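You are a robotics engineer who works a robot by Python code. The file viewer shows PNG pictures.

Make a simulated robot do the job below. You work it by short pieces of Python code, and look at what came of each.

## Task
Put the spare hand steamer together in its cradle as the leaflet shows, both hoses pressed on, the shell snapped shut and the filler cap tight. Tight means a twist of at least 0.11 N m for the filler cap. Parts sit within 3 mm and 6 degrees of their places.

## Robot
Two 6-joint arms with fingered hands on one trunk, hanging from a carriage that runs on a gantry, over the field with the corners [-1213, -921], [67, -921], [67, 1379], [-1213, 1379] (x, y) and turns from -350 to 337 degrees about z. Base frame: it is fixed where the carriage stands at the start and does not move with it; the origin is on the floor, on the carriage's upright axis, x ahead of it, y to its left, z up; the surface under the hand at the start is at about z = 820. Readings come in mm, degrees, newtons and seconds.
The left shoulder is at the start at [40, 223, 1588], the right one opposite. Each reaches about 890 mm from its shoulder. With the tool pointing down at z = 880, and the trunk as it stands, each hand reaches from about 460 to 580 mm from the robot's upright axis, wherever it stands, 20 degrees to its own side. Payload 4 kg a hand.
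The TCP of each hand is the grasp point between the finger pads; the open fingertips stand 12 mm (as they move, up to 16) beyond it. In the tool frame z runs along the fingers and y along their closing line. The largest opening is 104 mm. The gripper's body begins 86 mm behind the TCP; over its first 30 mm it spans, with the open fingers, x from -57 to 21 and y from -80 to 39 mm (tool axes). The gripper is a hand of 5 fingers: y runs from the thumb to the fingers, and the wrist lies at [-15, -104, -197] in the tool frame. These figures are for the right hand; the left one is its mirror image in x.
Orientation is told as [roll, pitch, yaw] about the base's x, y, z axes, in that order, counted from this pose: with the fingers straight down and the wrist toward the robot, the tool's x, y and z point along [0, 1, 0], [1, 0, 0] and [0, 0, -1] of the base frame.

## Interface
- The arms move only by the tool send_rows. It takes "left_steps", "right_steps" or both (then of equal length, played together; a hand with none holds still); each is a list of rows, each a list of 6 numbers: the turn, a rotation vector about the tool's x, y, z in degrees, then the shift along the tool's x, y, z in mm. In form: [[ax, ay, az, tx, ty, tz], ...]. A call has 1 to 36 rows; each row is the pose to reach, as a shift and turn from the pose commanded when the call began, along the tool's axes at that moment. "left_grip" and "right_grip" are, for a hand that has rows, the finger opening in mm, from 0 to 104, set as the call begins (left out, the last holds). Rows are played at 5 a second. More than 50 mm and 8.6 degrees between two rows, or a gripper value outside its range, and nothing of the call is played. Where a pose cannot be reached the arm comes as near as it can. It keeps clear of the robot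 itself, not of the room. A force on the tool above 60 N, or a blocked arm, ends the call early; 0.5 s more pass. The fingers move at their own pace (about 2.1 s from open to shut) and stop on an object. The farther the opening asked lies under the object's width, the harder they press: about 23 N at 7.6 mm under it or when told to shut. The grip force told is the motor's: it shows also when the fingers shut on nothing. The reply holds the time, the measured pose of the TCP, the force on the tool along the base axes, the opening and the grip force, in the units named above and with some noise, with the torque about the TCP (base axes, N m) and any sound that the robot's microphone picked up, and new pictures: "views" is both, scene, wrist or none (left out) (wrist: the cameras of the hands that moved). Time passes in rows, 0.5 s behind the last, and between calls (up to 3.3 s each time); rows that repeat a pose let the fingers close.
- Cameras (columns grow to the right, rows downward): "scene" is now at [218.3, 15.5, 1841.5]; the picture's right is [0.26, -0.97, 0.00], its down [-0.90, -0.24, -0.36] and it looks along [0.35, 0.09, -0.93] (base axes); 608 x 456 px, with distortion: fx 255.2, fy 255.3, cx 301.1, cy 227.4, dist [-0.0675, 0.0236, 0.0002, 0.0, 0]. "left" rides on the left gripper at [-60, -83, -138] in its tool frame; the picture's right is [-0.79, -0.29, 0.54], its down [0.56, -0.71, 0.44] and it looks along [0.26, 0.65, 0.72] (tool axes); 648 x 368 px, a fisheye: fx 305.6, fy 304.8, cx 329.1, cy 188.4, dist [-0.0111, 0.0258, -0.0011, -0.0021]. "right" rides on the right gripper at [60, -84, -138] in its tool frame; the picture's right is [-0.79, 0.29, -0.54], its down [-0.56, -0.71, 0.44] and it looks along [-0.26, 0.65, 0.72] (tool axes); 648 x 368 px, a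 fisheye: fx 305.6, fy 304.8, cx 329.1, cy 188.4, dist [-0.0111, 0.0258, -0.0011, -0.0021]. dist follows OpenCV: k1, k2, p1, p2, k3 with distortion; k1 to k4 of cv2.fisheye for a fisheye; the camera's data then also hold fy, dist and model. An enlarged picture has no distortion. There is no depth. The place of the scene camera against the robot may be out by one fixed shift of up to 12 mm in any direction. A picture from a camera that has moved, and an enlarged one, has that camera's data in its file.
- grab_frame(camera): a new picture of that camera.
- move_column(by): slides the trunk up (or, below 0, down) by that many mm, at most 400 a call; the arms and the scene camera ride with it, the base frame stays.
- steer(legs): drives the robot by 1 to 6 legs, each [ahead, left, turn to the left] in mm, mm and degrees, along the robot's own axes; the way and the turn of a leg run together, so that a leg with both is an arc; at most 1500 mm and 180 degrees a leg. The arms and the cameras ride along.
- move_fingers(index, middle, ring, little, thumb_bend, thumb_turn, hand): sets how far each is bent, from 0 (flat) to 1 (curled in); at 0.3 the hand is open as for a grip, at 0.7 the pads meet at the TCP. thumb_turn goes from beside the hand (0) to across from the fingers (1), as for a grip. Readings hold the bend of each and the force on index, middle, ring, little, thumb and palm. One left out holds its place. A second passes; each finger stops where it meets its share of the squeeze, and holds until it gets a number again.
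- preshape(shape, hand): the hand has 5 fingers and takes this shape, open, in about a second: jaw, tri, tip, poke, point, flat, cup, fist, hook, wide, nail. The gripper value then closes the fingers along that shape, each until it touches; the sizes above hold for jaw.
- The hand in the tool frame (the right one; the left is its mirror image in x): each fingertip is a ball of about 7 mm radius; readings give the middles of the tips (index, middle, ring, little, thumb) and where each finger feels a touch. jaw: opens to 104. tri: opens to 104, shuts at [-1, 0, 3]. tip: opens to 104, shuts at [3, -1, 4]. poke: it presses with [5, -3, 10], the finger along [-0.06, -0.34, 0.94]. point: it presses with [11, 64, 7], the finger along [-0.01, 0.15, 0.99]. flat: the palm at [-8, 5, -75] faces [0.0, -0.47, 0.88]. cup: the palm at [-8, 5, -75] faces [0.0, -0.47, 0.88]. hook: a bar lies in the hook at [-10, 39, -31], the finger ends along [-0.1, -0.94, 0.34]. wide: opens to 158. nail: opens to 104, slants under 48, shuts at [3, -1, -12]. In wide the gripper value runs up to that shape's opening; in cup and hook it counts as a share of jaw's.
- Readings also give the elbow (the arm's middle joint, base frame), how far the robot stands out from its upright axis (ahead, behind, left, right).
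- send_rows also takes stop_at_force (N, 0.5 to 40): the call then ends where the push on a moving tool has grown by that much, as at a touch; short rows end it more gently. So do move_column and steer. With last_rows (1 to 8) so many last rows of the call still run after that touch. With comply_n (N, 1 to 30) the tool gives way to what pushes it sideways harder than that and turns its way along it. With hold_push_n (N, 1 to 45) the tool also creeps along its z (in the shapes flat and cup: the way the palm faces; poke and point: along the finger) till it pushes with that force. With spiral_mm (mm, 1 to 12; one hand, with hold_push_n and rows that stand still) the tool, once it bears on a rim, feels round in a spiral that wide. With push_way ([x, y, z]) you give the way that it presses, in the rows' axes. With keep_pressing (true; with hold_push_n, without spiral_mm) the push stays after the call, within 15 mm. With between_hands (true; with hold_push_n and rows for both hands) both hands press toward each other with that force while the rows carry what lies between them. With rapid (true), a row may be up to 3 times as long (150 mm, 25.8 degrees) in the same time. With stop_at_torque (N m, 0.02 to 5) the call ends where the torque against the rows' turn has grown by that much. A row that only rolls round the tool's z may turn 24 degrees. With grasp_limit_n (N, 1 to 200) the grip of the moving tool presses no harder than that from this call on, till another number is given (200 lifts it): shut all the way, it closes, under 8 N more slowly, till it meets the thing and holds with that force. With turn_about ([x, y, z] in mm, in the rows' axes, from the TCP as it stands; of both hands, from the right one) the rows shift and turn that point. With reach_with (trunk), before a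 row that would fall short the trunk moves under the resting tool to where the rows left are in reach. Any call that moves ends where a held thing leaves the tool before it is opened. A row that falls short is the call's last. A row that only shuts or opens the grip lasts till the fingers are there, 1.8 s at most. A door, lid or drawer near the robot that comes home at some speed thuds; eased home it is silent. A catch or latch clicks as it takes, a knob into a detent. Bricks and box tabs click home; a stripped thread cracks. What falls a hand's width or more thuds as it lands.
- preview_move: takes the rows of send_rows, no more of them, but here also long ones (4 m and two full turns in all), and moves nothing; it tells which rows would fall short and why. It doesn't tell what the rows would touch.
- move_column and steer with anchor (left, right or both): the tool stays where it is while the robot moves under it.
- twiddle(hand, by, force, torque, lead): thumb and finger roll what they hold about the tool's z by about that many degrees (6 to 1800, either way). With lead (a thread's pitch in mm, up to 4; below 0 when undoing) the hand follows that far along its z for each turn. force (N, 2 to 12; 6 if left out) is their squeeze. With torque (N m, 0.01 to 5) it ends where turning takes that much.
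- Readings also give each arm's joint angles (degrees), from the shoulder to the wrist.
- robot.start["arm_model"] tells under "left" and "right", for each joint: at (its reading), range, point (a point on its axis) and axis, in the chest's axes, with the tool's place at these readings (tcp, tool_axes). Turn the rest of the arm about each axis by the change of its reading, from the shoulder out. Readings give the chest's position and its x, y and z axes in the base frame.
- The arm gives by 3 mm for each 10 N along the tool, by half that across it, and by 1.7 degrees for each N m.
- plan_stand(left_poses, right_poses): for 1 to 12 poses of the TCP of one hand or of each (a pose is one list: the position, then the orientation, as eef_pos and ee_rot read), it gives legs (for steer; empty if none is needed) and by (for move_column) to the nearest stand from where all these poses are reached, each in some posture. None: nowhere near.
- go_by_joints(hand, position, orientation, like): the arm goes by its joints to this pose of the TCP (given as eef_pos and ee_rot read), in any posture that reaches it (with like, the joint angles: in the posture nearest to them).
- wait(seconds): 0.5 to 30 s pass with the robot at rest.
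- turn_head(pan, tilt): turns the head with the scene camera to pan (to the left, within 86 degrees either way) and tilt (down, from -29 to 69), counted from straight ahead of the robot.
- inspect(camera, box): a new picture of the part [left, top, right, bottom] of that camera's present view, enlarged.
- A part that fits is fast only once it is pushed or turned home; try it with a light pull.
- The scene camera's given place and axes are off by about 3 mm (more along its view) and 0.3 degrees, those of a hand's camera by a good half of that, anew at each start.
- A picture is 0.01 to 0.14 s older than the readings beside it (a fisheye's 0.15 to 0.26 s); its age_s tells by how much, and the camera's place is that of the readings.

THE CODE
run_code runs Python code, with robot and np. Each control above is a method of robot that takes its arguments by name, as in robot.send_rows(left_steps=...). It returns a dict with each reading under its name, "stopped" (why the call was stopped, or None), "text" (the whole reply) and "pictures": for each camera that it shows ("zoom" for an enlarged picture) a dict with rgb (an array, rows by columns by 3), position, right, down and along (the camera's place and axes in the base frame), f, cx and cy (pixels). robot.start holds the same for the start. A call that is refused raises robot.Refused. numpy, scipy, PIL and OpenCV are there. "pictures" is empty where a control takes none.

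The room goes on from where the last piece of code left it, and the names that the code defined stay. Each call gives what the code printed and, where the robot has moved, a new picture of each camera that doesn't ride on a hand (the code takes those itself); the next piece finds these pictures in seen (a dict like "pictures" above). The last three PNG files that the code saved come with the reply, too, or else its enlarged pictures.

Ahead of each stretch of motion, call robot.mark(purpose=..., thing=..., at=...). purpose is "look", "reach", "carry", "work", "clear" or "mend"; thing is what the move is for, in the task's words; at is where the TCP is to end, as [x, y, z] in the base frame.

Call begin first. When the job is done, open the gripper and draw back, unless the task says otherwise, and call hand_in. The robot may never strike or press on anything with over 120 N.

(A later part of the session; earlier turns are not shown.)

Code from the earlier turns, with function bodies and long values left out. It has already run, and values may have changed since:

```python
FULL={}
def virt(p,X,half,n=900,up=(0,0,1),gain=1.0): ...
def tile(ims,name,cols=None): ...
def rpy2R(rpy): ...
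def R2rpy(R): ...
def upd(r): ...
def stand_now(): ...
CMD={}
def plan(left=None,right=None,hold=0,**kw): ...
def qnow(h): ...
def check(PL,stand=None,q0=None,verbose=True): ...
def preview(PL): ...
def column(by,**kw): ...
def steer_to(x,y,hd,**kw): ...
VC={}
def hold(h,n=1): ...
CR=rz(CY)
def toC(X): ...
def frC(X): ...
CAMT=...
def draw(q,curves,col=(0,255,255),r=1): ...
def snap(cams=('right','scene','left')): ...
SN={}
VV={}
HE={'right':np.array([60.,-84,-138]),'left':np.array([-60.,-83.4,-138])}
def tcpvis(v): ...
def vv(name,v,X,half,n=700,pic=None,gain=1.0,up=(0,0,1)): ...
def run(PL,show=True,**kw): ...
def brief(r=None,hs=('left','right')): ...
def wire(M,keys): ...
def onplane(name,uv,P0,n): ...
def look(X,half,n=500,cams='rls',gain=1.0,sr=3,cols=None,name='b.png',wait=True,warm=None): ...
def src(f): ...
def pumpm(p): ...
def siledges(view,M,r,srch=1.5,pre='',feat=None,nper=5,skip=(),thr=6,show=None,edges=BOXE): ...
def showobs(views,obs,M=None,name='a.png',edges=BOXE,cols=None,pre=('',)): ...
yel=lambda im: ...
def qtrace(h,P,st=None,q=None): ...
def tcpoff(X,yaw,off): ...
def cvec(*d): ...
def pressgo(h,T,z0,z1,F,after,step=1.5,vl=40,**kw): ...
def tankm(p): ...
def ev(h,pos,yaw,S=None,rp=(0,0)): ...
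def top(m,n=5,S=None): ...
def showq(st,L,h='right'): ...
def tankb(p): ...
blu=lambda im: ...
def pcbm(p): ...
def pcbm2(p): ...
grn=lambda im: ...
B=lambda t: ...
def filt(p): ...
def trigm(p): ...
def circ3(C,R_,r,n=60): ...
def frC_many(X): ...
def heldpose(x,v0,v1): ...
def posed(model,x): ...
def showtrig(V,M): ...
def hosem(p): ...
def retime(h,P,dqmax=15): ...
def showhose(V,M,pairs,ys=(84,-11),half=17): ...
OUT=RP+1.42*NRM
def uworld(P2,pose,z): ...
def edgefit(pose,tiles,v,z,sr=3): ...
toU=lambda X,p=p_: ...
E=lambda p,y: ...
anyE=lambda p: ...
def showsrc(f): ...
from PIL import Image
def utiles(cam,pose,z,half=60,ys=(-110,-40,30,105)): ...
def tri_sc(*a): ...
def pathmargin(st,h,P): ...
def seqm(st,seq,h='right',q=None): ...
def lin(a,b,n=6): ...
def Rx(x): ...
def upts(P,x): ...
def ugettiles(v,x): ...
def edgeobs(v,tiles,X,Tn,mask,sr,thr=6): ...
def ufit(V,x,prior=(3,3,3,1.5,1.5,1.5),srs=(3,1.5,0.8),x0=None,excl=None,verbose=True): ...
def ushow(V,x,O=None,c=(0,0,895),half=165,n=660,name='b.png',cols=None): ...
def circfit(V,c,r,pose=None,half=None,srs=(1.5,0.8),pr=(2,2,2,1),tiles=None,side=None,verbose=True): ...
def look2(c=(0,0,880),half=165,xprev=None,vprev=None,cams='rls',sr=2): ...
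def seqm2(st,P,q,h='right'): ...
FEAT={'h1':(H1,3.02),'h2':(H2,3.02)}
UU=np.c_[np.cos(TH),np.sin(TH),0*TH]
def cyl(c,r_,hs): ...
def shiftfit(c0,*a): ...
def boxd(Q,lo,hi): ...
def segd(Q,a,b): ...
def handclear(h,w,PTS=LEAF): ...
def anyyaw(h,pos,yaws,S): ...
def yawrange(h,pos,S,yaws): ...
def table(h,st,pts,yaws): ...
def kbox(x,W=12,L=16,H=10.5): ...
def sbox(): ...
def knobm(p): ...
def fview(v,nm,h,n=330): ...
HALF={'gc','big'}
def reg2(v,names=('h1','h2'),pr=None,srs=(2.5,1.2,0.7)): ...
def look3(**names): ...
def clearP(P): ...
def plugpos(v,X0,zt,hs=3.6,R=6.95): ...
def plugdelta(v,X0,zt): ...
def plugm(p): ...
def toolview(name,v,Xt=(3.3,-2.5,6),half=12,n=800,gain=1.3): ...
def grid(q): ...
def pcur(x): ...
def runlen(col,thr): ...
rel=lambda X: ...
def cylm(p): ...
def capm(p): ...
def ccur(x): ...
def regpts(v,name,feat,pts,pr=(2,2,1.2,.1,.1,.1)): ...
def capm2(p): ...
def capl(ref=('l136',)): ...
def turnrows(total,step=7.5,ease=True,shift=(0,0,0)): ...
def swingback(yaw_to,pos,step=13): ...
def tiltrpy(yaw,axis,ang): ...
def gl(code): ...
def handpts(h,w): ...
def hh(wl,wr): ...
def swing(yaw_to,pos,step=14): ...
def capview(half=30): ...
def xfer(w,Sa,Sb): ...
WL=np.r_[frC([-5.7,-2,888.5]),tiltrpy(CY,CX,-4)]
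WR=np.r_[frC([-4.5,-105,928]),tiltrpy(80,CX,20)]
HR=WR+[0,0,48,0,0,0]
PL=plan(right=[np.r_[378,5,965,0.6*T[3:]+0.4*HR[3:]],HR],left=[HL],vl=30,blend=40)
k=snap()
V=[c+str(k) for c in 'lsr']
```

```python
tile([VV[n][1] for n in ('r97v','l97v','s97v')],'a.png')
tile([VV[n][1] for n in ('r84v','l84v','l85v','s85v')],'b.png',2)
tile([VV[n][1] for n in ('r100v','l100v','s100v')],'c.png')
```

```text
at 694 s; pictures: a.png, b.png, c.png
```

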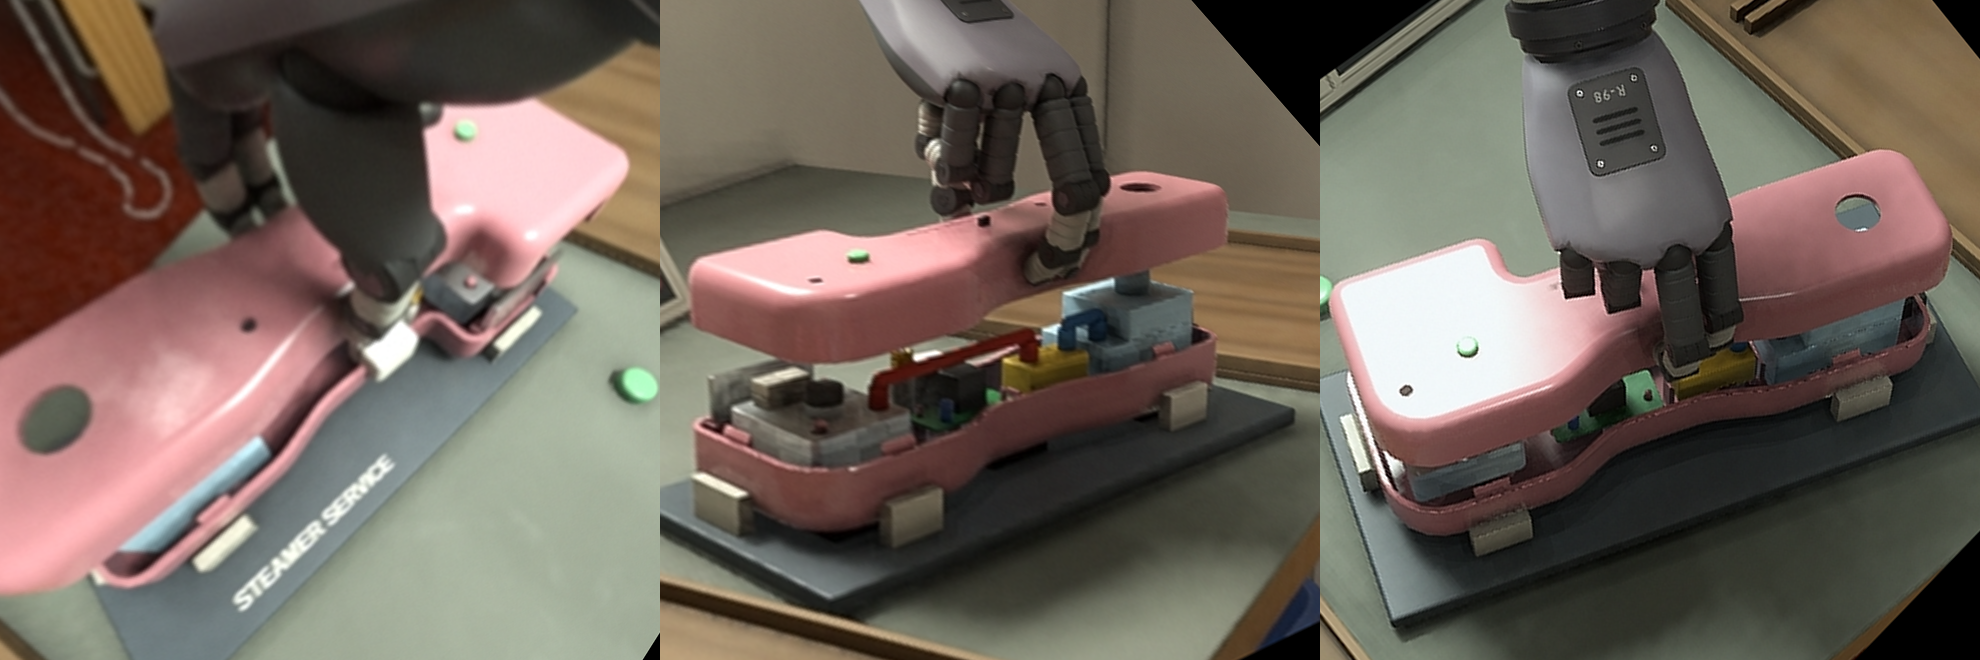

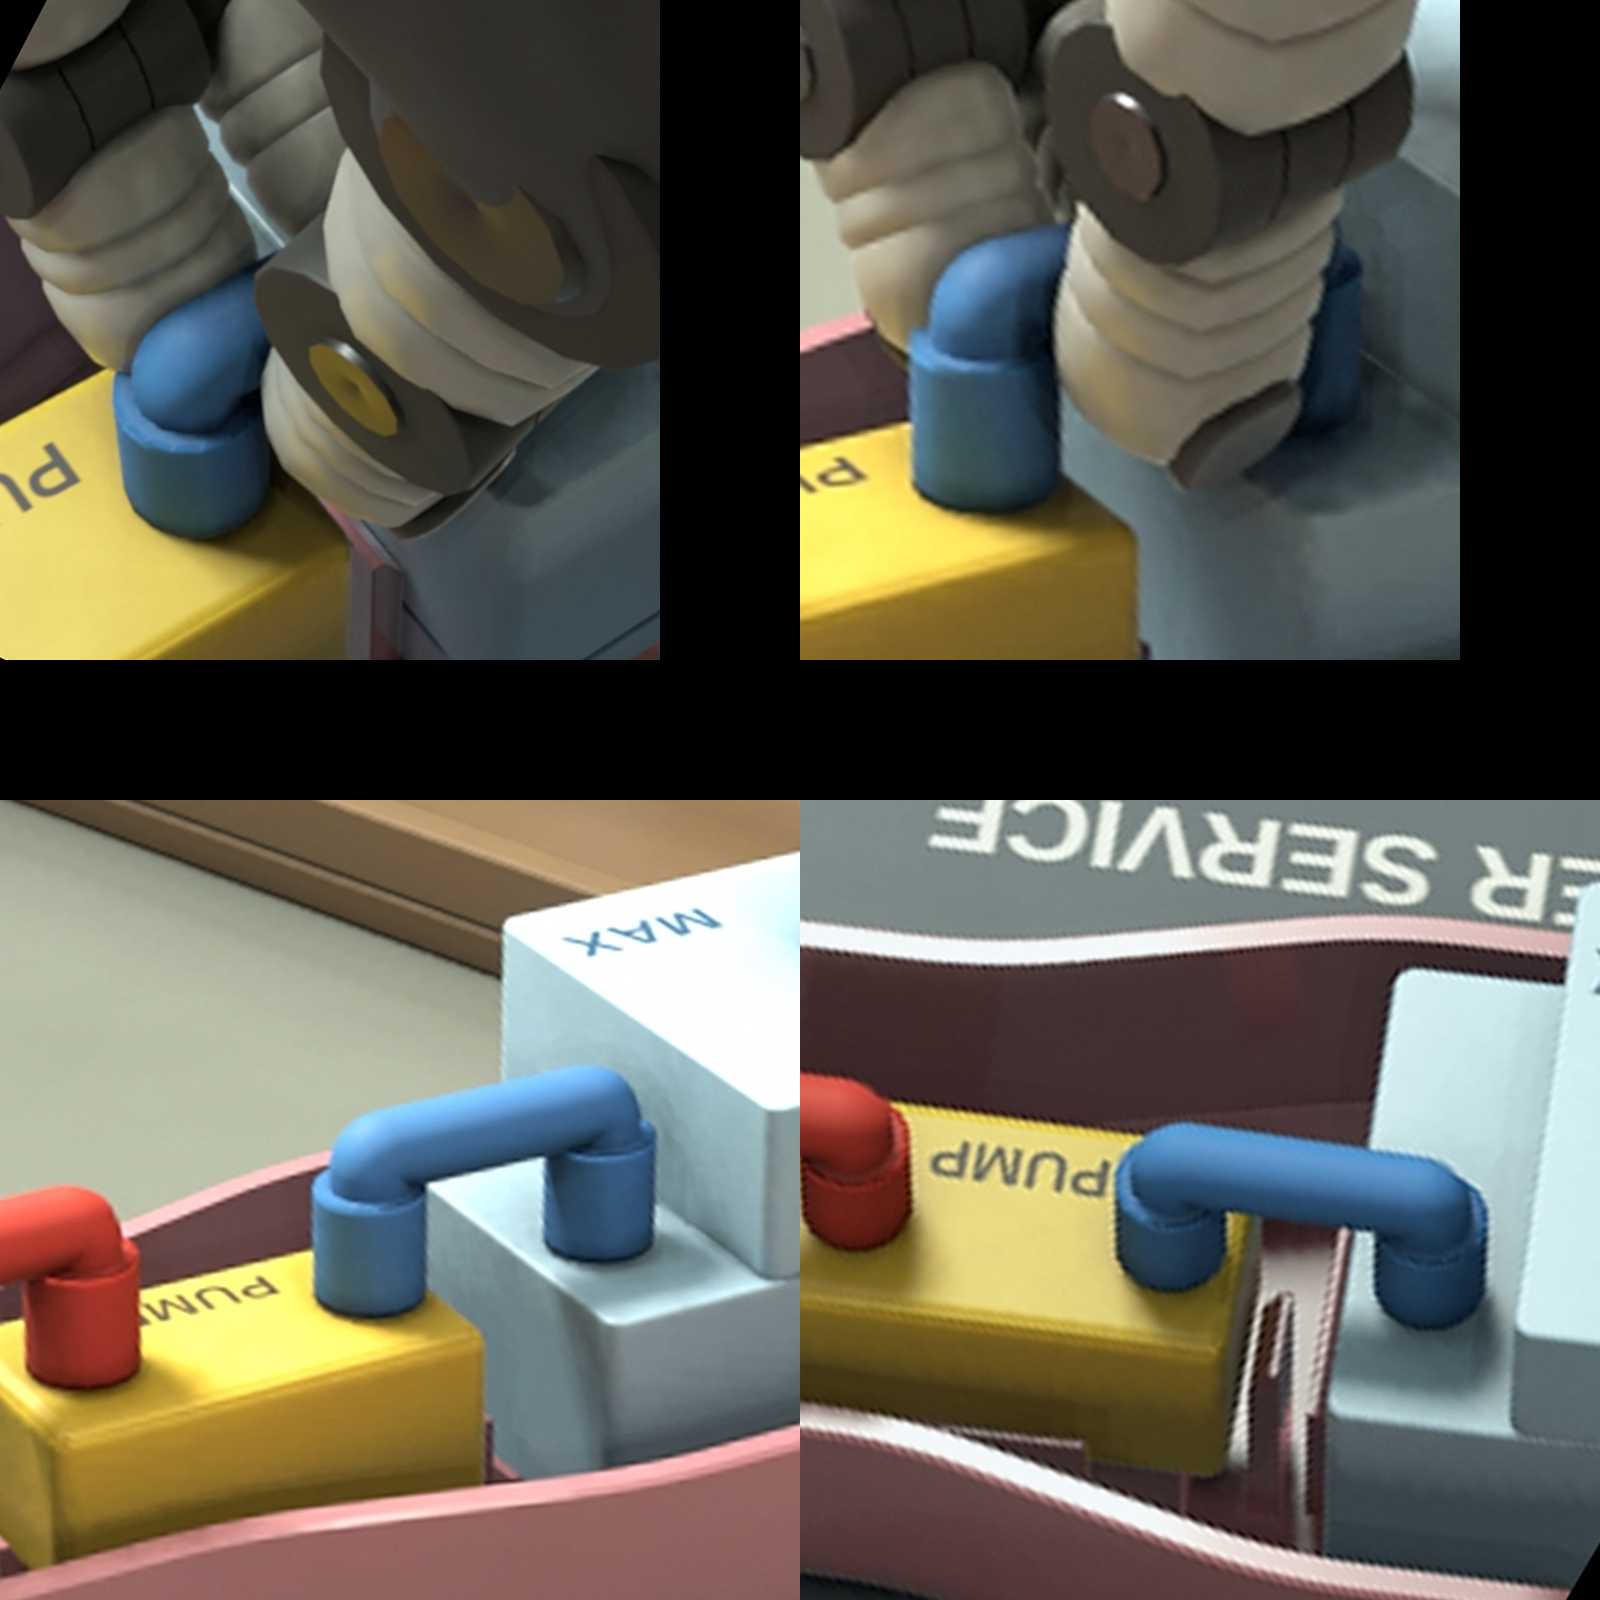

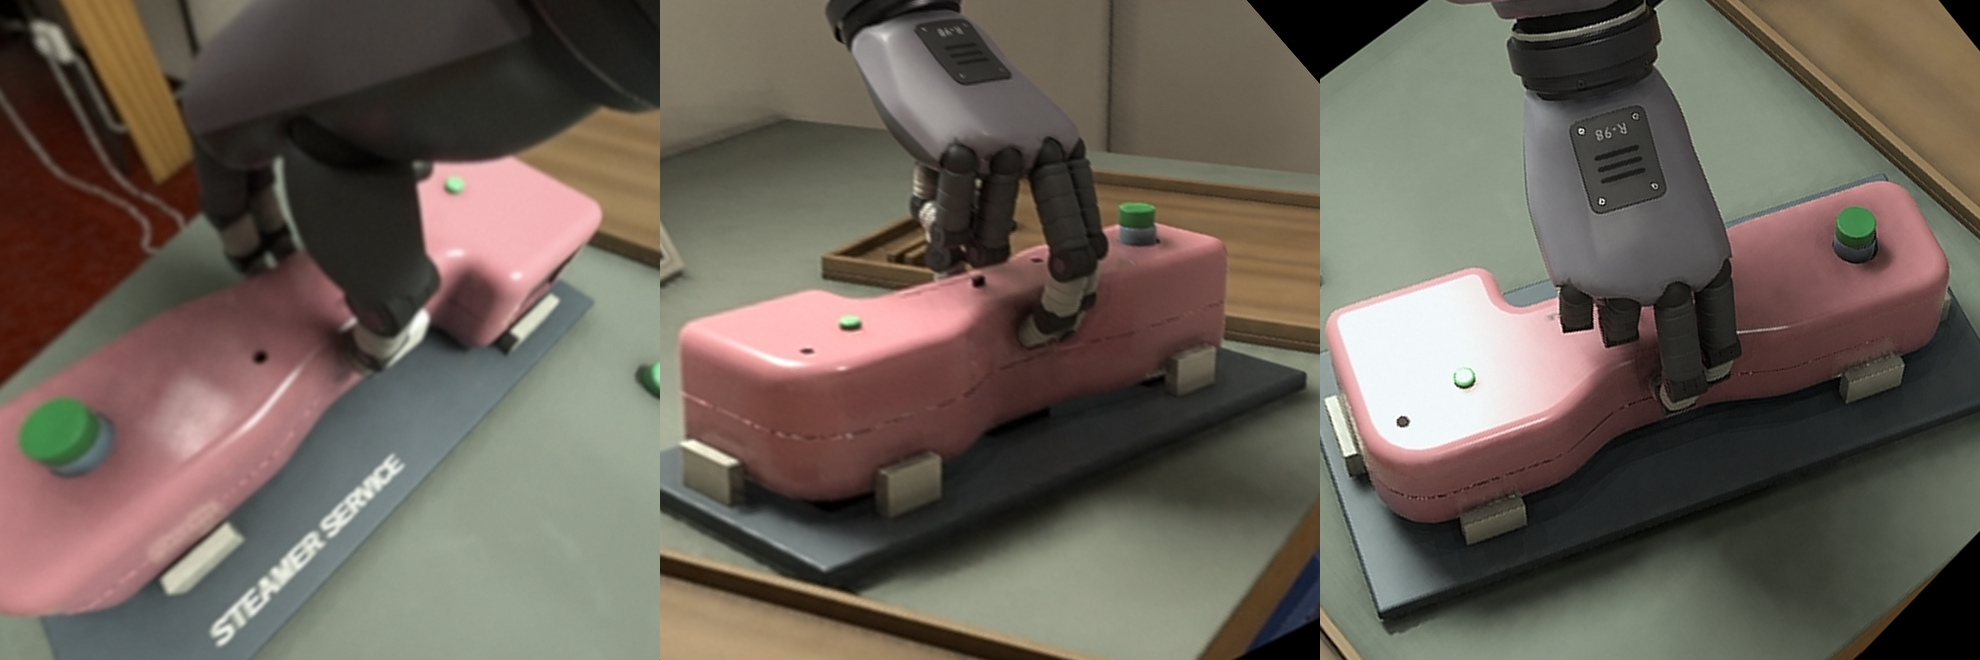

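```python
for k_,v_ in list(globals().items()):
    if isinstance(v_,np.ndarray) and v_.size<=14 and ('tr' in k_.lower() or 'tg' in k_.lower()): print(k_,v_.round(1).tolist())
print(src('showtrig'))
ims=[]
for nm in ('r98v','r99v','r100v'):
    v,q,pf=VV[nm]; ims.append(virt(pf,frC([27,20,875]),45,n=560))
tile(ims,'a.png')
print([(round(y_),round(OUT[(np.abs(OUT[:,1]-y_)<1)&(OUT[:,0]>0),0].mean(),1),round(OUT[(np.abs(OUT[:,1]-y_)<1)&(OUT[:,0]<0),0].mean(),1)) for y_ in range(-30,45,5)])
```

```text
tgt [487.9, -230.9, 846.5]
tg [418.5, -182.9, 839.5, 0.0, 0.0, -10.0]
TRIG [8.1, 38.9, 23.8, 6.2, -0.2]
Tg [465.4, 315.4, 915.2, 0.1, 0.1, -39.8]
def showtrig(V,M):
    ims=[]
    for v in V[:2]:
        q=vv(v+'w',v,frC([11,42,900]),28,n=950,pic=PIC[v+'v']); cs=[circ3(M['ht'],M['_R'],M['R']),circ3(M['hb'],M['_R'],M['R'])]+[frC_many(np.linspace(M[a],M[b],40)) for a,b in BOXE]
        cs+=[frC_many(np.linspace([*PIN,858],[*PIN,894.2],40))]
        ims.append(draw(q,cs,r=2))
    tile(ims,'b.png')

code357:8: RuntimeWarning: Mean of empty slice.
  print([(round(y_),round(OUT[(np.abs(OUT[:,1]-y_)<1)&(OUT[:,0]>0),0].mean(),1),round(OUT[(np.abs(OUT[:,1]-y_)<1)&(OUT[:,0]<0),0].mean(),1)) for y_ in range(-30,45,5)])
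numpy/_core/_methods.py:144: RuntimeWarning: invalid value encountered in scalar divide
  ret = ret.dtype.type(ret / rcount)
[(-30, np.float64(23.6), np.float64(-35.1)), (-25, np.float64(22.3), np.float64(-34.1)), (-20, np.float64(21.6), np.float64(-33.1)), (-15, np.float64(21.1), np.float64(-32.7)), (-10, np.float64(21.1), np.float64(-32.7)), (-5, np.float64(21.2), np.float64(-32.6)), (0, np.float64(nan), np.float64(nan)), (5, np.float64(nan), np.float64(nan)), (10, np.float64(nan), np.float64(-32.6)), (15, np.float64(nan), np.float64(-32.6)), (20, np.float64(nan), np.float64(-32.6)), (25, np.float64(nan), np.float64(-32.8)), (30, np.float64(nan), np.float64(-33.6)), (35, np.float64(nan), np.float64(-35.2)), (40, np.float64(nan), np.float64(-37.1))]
at 694 s; pictures: a.png
```

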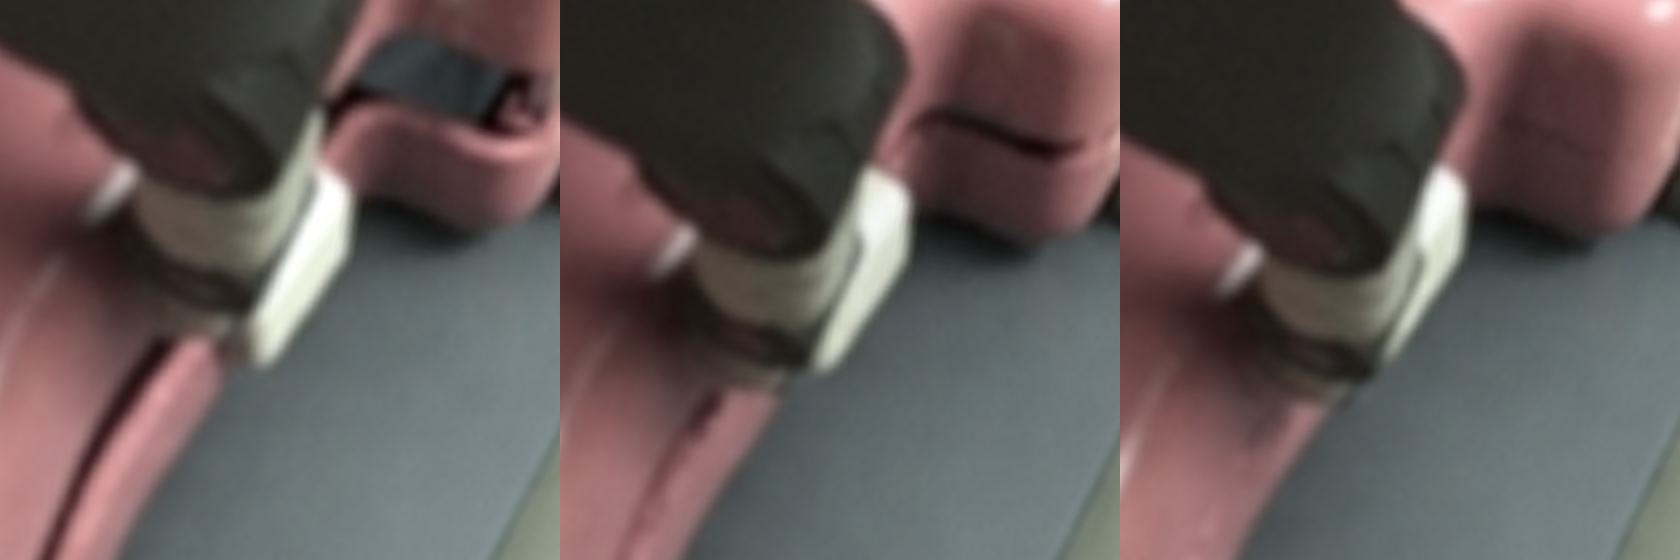

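```python
print(HALF)
k=159
for c,fs in (('l',['p1','big','ft']),('s',['p1','big','ft']),('r',['p1','big','ft','p2'])):
    v=c+str(k); VC[v]=np.zeros(6)
    if c=='r': VC[v][:3]=SN[k]['meas']['right'][0]+[0,0,-0.5]-tcpvis(v)[0]
    reg2(v,fs,srs=(4,2.5,1.2,0.7),pr=[3,3,3,.2,.2,.2])
for h in ('left','right'):
    p,R=tcpvis(h[0]+str(k)); print(h,'vis',toC(p).round(1),R2rpy(R).round(1),'reading',toC(SN[k]['meas'][h][0]).round(1))
ims=[]
for c in 'lsr':
    v=c+str(k); q=vv(v+'v',v,frC([0,-72,905]),62,n=620,gain=1.1); ims.append(draw(q,[frC_many(FEAT[n][0]+FEAT[n][1]*UU) for n in('p1','big','ft')]))
tile(ims,'b.png')
```

```text
{'p1', 'p2', 'big', 'gc'}
l159 [-2.07  0.38 -1.24  0.03  0.03 -0.07] ['p1 15/16', 'big 18/18']
s159 [-1.09 -0.98 -0.89 -0.01  0.05 -0.13] ['p1 19/19', 'big 16/17', 'ft 17/27']
r159 [-2.93 -1.44 -1.32  0.09  0.   -0.05] ['p1 8/14', 'big 19/19', 'ft 8/22', 'p2 16/17']
left vis [ -7.   -2.9 960.9] [ -4.1   0.  -18.9] reading [ -5.2  -2.3 961.3]
right vis [  -7.4 -104.9  975. ] [ -2.7 -19.7  80.4] reading [  -4.3 -103.4  974.9]
at 694 s; pictures: b.png
```

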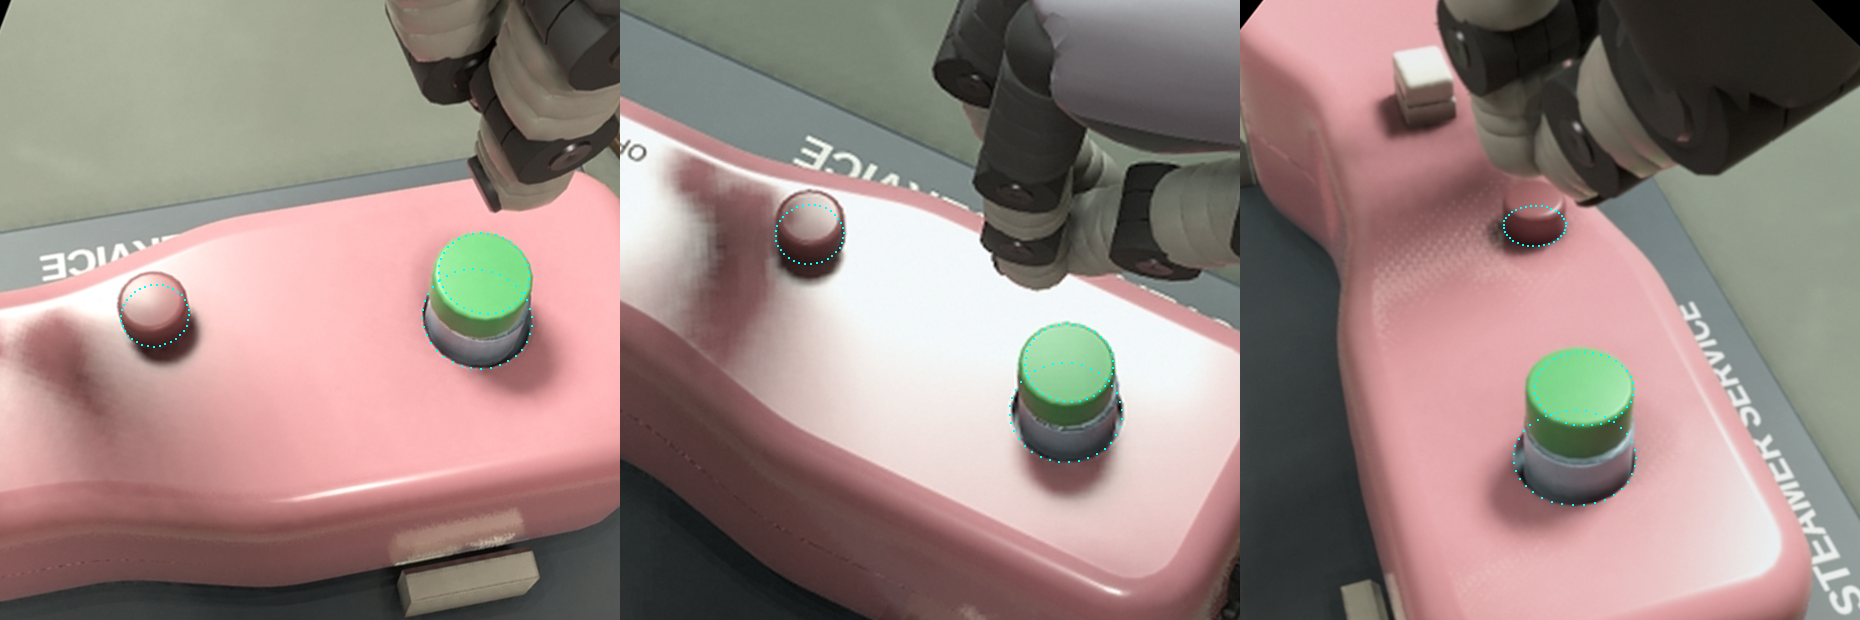

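```python
def tovis(h,v,target,rpy=None):
    """command that brings the seen TCP to target (cradle frame)"""
    k=int(v[1:]); c=SN[k]['cmd'][h].copy(); p,_=tcpvis(v); c[:3]+=frC(target)-p
    if rpy is not None: c[3:]=rpy
    return c
TL_=tovis('left','l159',[-5.7,-11,891.8],WL[3:]); TR_=tovis('right','r159',[-5.3,-107.6,932.5],WR[3:]); print(TL_.round(1),TR_.round(1),hh(TL_,TR_))
PL=plan(left=[TL_+[0,0,30,0,0,0],TL_],right=[TR_+[0,0,20,0,0,0],TR_],vl=14,blend=10); check(PL); print(preview(PL)['text'][:200])
robot.mark(purpose='mend',thing='upper shell',at=[float(x) for x in TL_[:3]])
r=run(PL,stop_at_force=6)
def look4(fl=('p1','big'),fs=('p1','big'),fr=('p1','big','p2'),X=(0,-60,905),half=70,n=620,ref=159):
    k=snap(); ims=[]
    for c,f_ in (('l',fl),('s',fs),('r',fr)):
        v=c+str(k); VC[v]=VC[c+str(ref)].copy()
        if c=='r': VC[v][:3]+=(SN[k]['meas']['right'][0]-tcpvis(v)[0])-(SN[ref]['meas']['right'][0]-tcpvis('r%d'%ref)[0])
        if f_: reg2(v,f_)
        ims.append(vv(v+'v',v,frC(X),half,n=n,gain=1.1))
    for h in ('left','right'):
        p,R=tcpvis(h[0]+str(k)); print(h,'vis',toC(p).round(1),R2rpy(R).round(1),'reading',toC(SN[k]['meas'][h][0]).round(1))
    tile(ims,'b.png'); return k
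k=look4()
```

```text
[436.  215.3 892.2  -4.    0.  -18.8] [406.5 124.3 932.3  -3.2 -19.8  80.6] 29.652173878275995
left rows 7 margins [108.  11.  16. 156.  32. 151.] err 0.0 maxdq 4 qend [ 45. -11.  36.   8. -47. -21.] elbow [  45.  242. 1182.] wrist [ 346.  276. 1088.]
right rows 7 margins [110.  12.  17. 115.  43.  88.] err 0.0 maxdq 3 qend [ 47. -10.  37.  49. -66. -84.] elbow [  84.  -76. 1194.] wrist [ 383.  -39. 1083.]
preview: every row is in reach
left fingertips at the last pose, as now bent (base frame): [[474.0, 192.0, 889.0], [480.0, 211.0, 888.0], [439.0, 247.0, 947.0], [442.0, 263.0, 951.0], [393.0, 230.0, 889.0]]
right fingertips at the last pose, as now bent (base frame): [[402.0, 130.0, 930.0], [417.0, 123.0, 931.0], [425.0, 94.0, 995.0], [440.0, 87.0, 998.0], [407.0, 122.0, 930.0]]
every row is in reach
left fingertips at the last pose, as now bent (base frame): [[474.0, 192.0, 889.0], [480.0, 211.0, 888.0], [439.0, 247.0, 947.0], [442.0, 263.0, 951.0], [393.0, 230.0, 889.0]]
ri
t 697.4 stopped:  | base [-238.6, 60.3, 5.0] z 1400.7
  left [434.7, 217.1, 893.6] [-4.1, 0.1, -18.8] F [-0.3, 0.6, -0.7] open 73.4 grip 0.0 m-c [-1.3  1.8  1.4]
  right [406.9, 124.9, 933.6] [-3.3, -19.9, 80.7] F [0.3, 0.1, 0.7] open 0.2 grip 23.3 m-c [0.4 0.6 1.3]
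snap 160
l160 [-0.41  0.28 -0.52  0.02 -0.02 -0.05] ['big 17/17']
s160 [-1.09 -0.99 -0.83 -0.    0.04 -0.14] ['p1 16/17', 'big 14/15']
r160 [-3.21 -1.19 -2.72  0.07  0.02 -0.1 ] ['p1 6/11', 'big 18/19']
left vis [ -6.2 -10.7 892.9] [ -4.3  -0.1 -19. ] reading [ -5.7  -9.1 893.6]
right vis [  -5.7 -107.6  932.8] [ -3.2 -19.9  80.3] reading [  -2.3 -105.3  933.6]
at 697 s; pictures: scene, b.png
```

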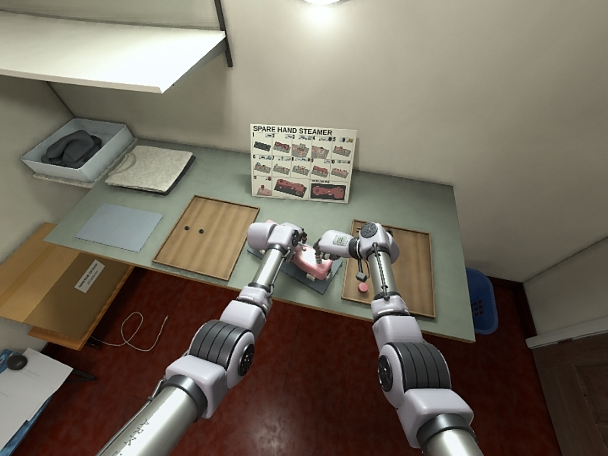

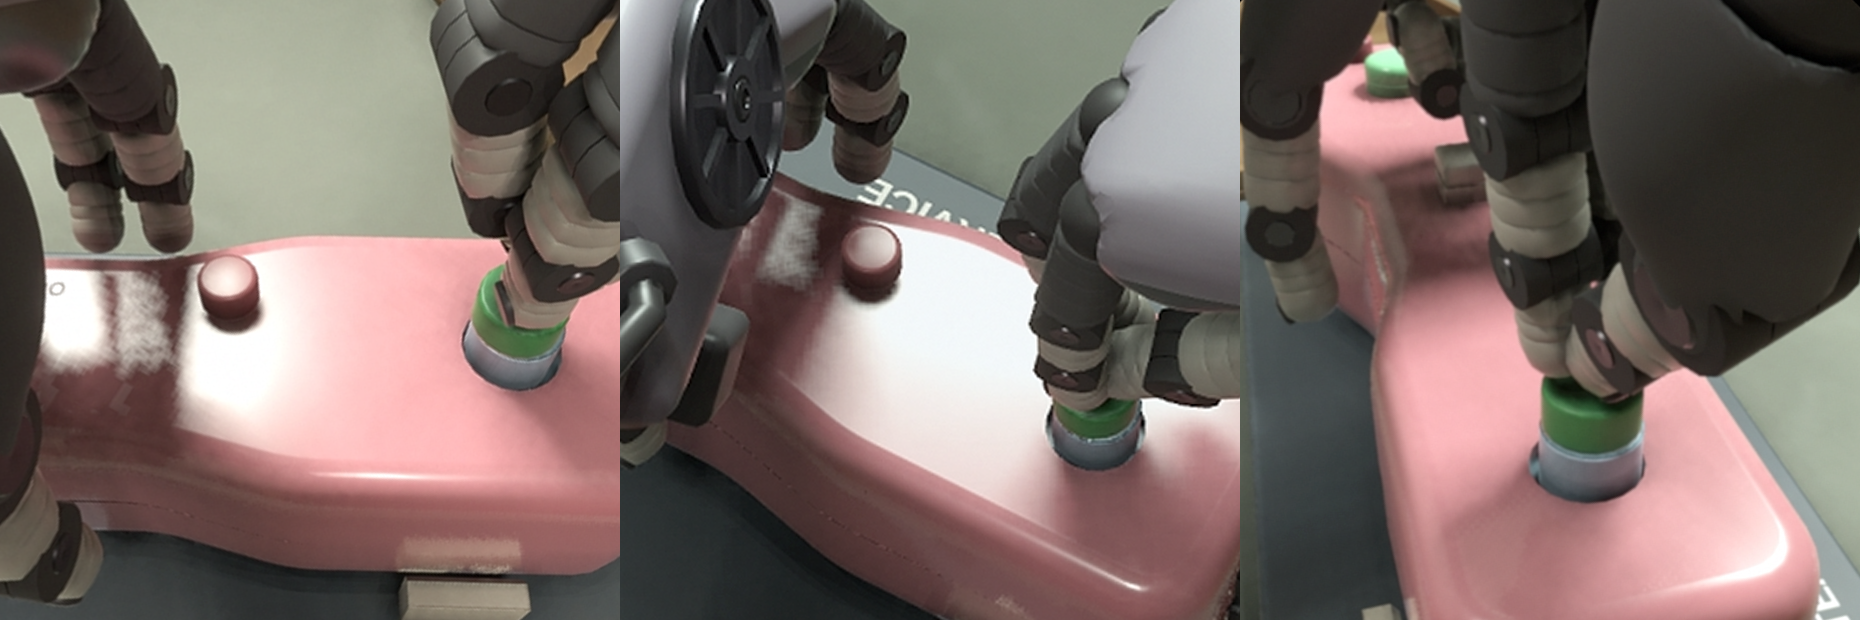

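```python
robot.mark(purpose='mend',thing='tank',at=[float(x) for x in CMD['right'][:3]-[0,0,5]])
d=cvec(0,0.14,-1); d/=np.linalg.norm(d); way=rpy2R(CMD['right'][3:]).T@d; print(way.round(2))
r=run(hold('right',7),hold_push_n=25,push_way=[float(x) for x in way],keep_pressing=True); print(np.array(r['right_mean force'])@CR,r['right_finger forces'],r['right_fingertips'],r['right_torque'])
k=look4(ref=160)
```

```text
[ 0.03 -0.21  0.98]
t 699.0 stopped:  | base [-238.6, 60.3, 5.0] z 1400.8
  right [414.4, 124.1, 928.0] [-3.5, -20.1, 80.8] F [-5.8, -6.0, 25.4] open 0.2 grip 22.9 m-c [0. 0. 0.]
  + right_mean force [-3.59, -3.37, 18.22]
  + right_still pressing with 25
  + right_touch [None, None, None, None, [2.2, 2.0, 5.1]]
[-2.31 -4.35 18.22] [0.0, 0.0, 0.1, 0.1, 51.4, 0.0] [[5.8, 6.4, 5.1], [-9.9, 0.0, 2.0], [-26.2, -4.1, -65.9], [-42.9, -7.1, -69.8], [0.8, 1.6, -0.2]] [0.03, 0.13, 0.06]
snap 161
l161 [-1.82  0.39 -1.08  0.03  0.02 -0.07] ['big 17/17']
s161 [-1.24 -1.12 -0.77 -0.02  0.06 -0.14] ['p1 17/17', 'big 14/17']
r161 [-3.29 -0.46 -1.56  0.12  0.01 -0.07] ['big 16/17']
left vis [ -4.7 -11.4 892.5] [ -4.2  -0.2 -18.9] reading [ -2.6 -10.6 894.3]
right vis [   0.7 -104.6  928.2] [ -3.4 -20.2  80.8] reading [   5.1 -103.7  928. ]
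at 699 s; pictures: scene, b.png
```

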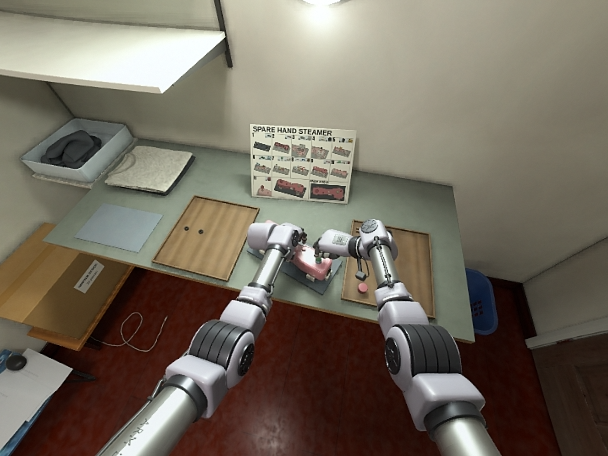

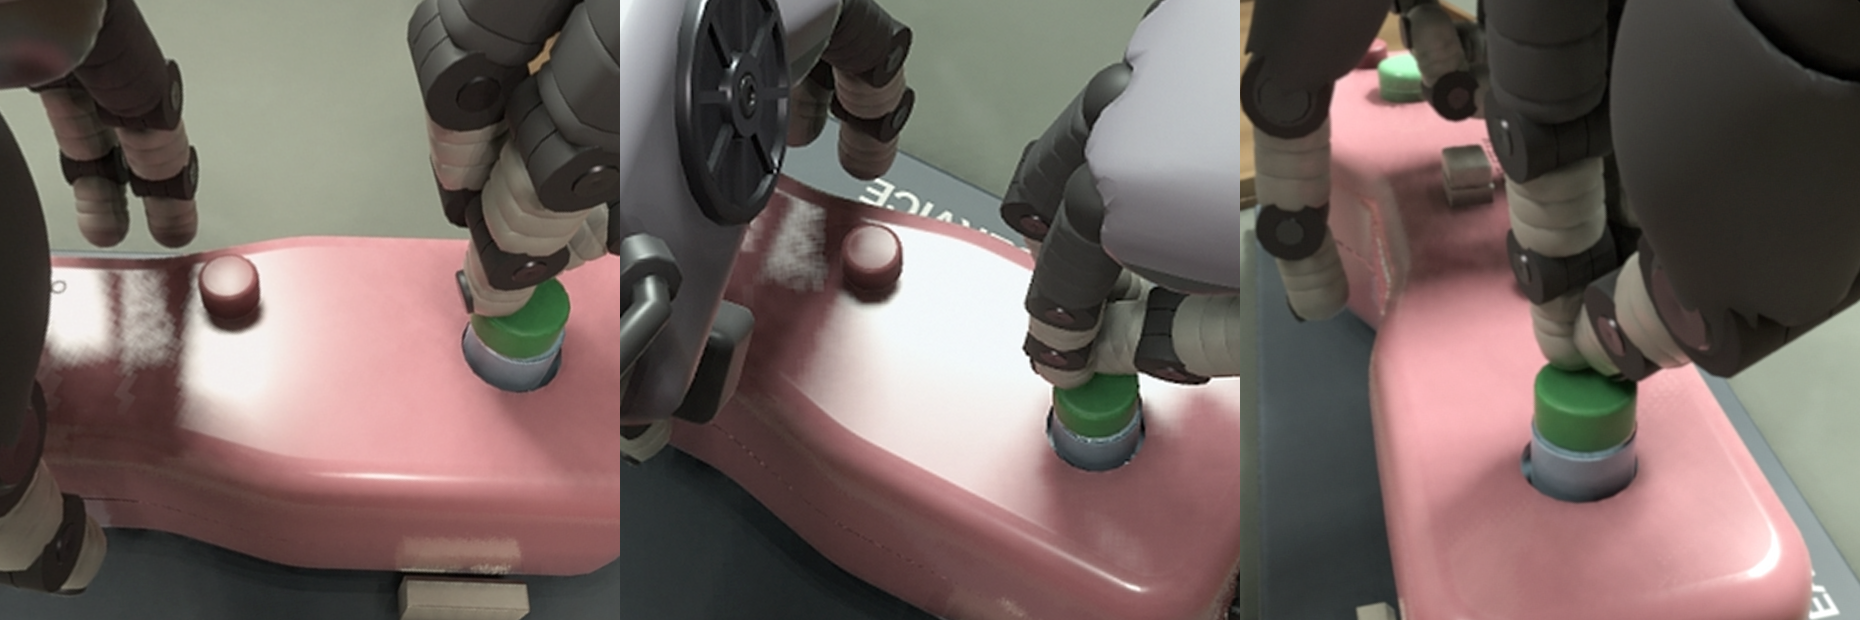

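```python
robot.mark(purpose='mend',thing='upper shell',at=[float(x) for x in CMD['left'][:3]])
T=CMD['left'].copy(); T[:3]+=cvec(-1,0.3,-1.2)
r=run({'left':np.array([T]*5)},left_grip=0,grasp_limit_n=25); brief(r); print(r['left_finger forces'],r['left_fingertips'],r['left_torque'],r['right_finger forces'])
k=look4(ref=161)
```

```text
t 701.1 stopped:  | base [-238.6, 60.3, 5.0] z 1400.7
  left [435.1, 215.7, 891.9] [-4.3, 0.0, -18.7] F [2.8, -0.6, -0.4] open 44.8 grip 23.1 m-c [-0.1 -0.2  0.9]
  + left_mean force [0.76, -0.3, -0.01]
  + left_touch [[-8.9, 28.4, 3.8], [10.0, 28.3, 3.7], None, None, [0.2, -25.6, 3.5]]
  + right_still pressing with 25
t 701.1 stopped:  | base [-238.6, 60.3, 5.0] z 1400.7
  left [435.1, 215.7, 891.9] [-4.3, 0.0, -18.7] F [2.8, -0.6, -0.4] open 44.8 grip 23.1 m-c [-0.1 -0.2  0.9]
  right [414.5, 124.0, 928.0] [-3.5, -20.1, 80.8] F [-6.6, -5.4, 24.2] open 0.2 grip 23.1 m-c [ 0.1 -0.1  0. ]
  + left_mean force [0.76, -0.3, -0.01]
  + left_touch [[-8.9, 28.4, 3.8], [10.0, 28.3, 3.7], None, None, [0.2, -25.6, 3.5]]
  + right_mean force [-5.68, -4.78, 24.76]
  + right_still pressing with 25
  + right_touch [None, None, None, None, [2.5, 2.3, 4.9]]
[12.5, 12.4, 0.1, 0.1, 21.9, 0.1] [[-8.1, 32.1, 3.7], [10.0, 31.8, 4.4], [27.4, -7.5, -63.1], [41.8, -8.7, -68.3], [-0.7, -30.2, 3.8]] [-0.01, -0.03, 0.07] [0.0, 0.0, 0.1, 0.0, 49.9, 0.0]
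snap 162
l162 [-1.88 -0.1  -0.86  0.01  0.02 -0.07] ['big 17/17']
s162 [-1.3  -1.15 -0.68 -0.02  0.06 -0.14] ['p1 17/19', 'big 13/15']
r162 [-3.08 -0.77 -1.72  0.1   0.02 -0.08] ['big 16/17']
left vis [ -5.9 -10.9 891.6] [ -4.2  -0.3 -18.8] reading [ -4.9 -10.3 891.9]
right vis [   1.1 -105.   927.9] [ -3.4 -20.2  80.8] reading [   5.2 -103.7  928. ]
at 701 s; pictures: scene, b.png
```

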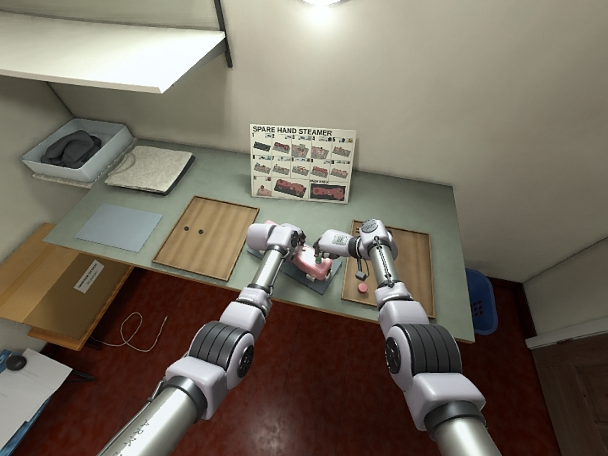

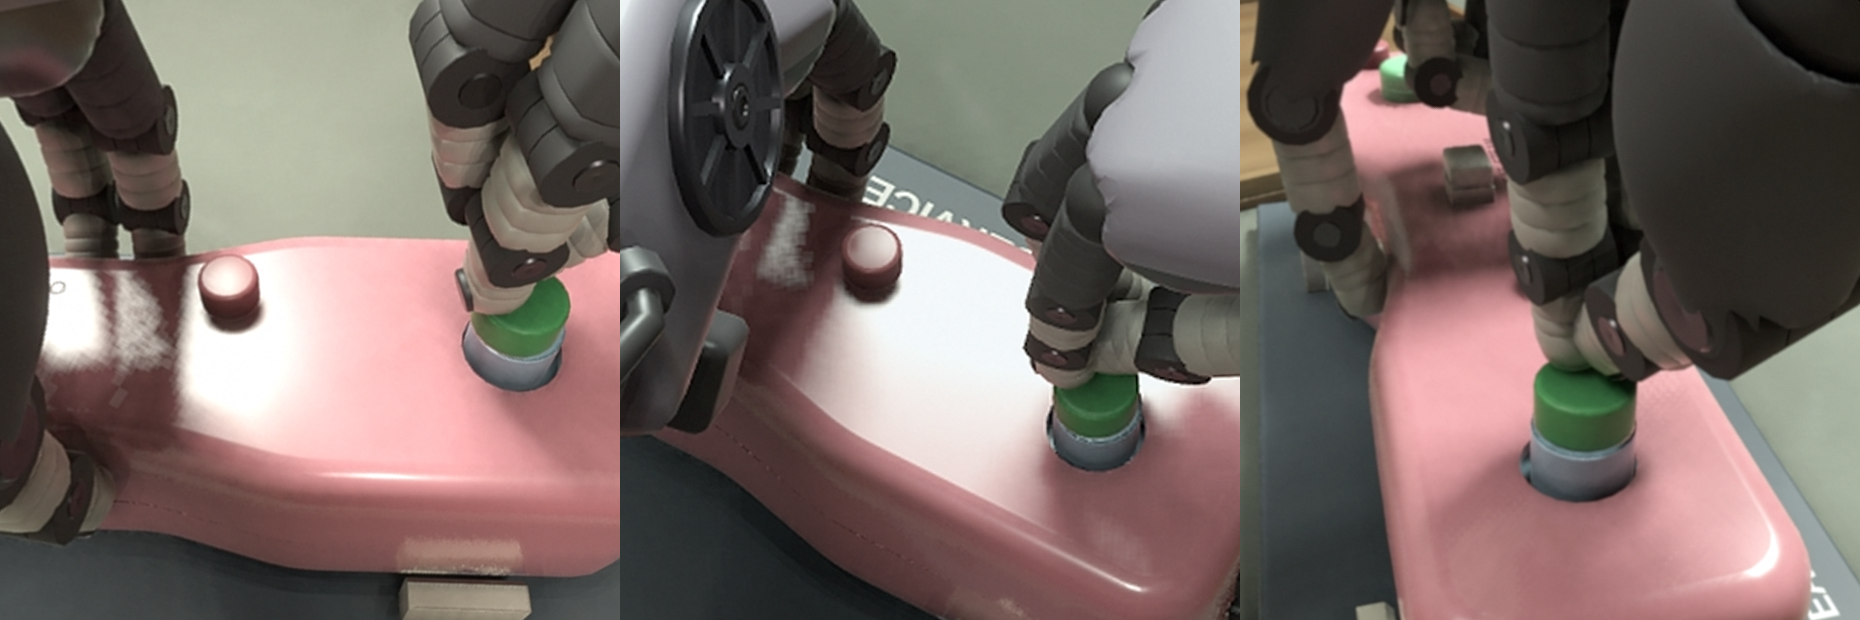

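```python
SHELLHOME=CMD['left'].copy(); T=CMD['left'].copy()
robot.mark(purpose='mend',thing='upper shell',at=[float(x) for x in T[:3]+[0,0,6]])
P=np.array([T+np.r_[cvec(0.12*d,0,d),0,0,0] for d in (1,2,3,4,5,6,6,6)])
r=run({'left':P},stop_at_force=20,show=False); brief(r); print(r['left_finger forces'],r['left_torque'],r['right_finger forces'])
k=look4(fl=(),fs=(),fr=(),X=(0,-10,885),half=150,ref=162)
```

```text
t 703.0 stopped:  | base [-238.7, 60.3, 5.0] z 1400.9
  left [436.2, 217.1, 898.7] [-4.4, -0.1, -18.8] F [0.4, -0.1, -1.3] open 44.4 grip 22.5 m-c [0.4 1.5 1.7]
  right [414.4, 124.1, 928.0] [-3.7, -20.1, 80.8] F [-6.0, -4.5, 23.9] open 0.2 grip 23.4 m-c [0. 0. 0.]
  + left_mean force [0.92, -0.05, -2.97]
  + left_touch [[-8.6, 27.8, 3.9], [9.0, 27.8, 3.9], None, None, [-0.6, -27.5, 2.8]]
  + right_mean force [-4.9, -4.96, 23.48]
  + right_still pressing with 25
  + right_touch [None, None, None, None, [1.6, 2.4, 4.5]]
  + heard pop
[11.5, 11.0, 0.0, 0.0, 22.2, 0.0] [-0.03, 0.0, 0.02] [0.0, 0.0, 0.0, 0.1, 49.9, 0.0]
snap 163
left vis [ -5.7  -9.7 897.5] [ -4.2  -0.3 -18.8] reading [ -4.3  -8.6 898.7]
right vis [   1.  -104.9  927.9] [ -3.5 -20.2  80.8] reading [   5.1 -103.7  928. ]
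at 703 s; pictures: scene, b.png
```

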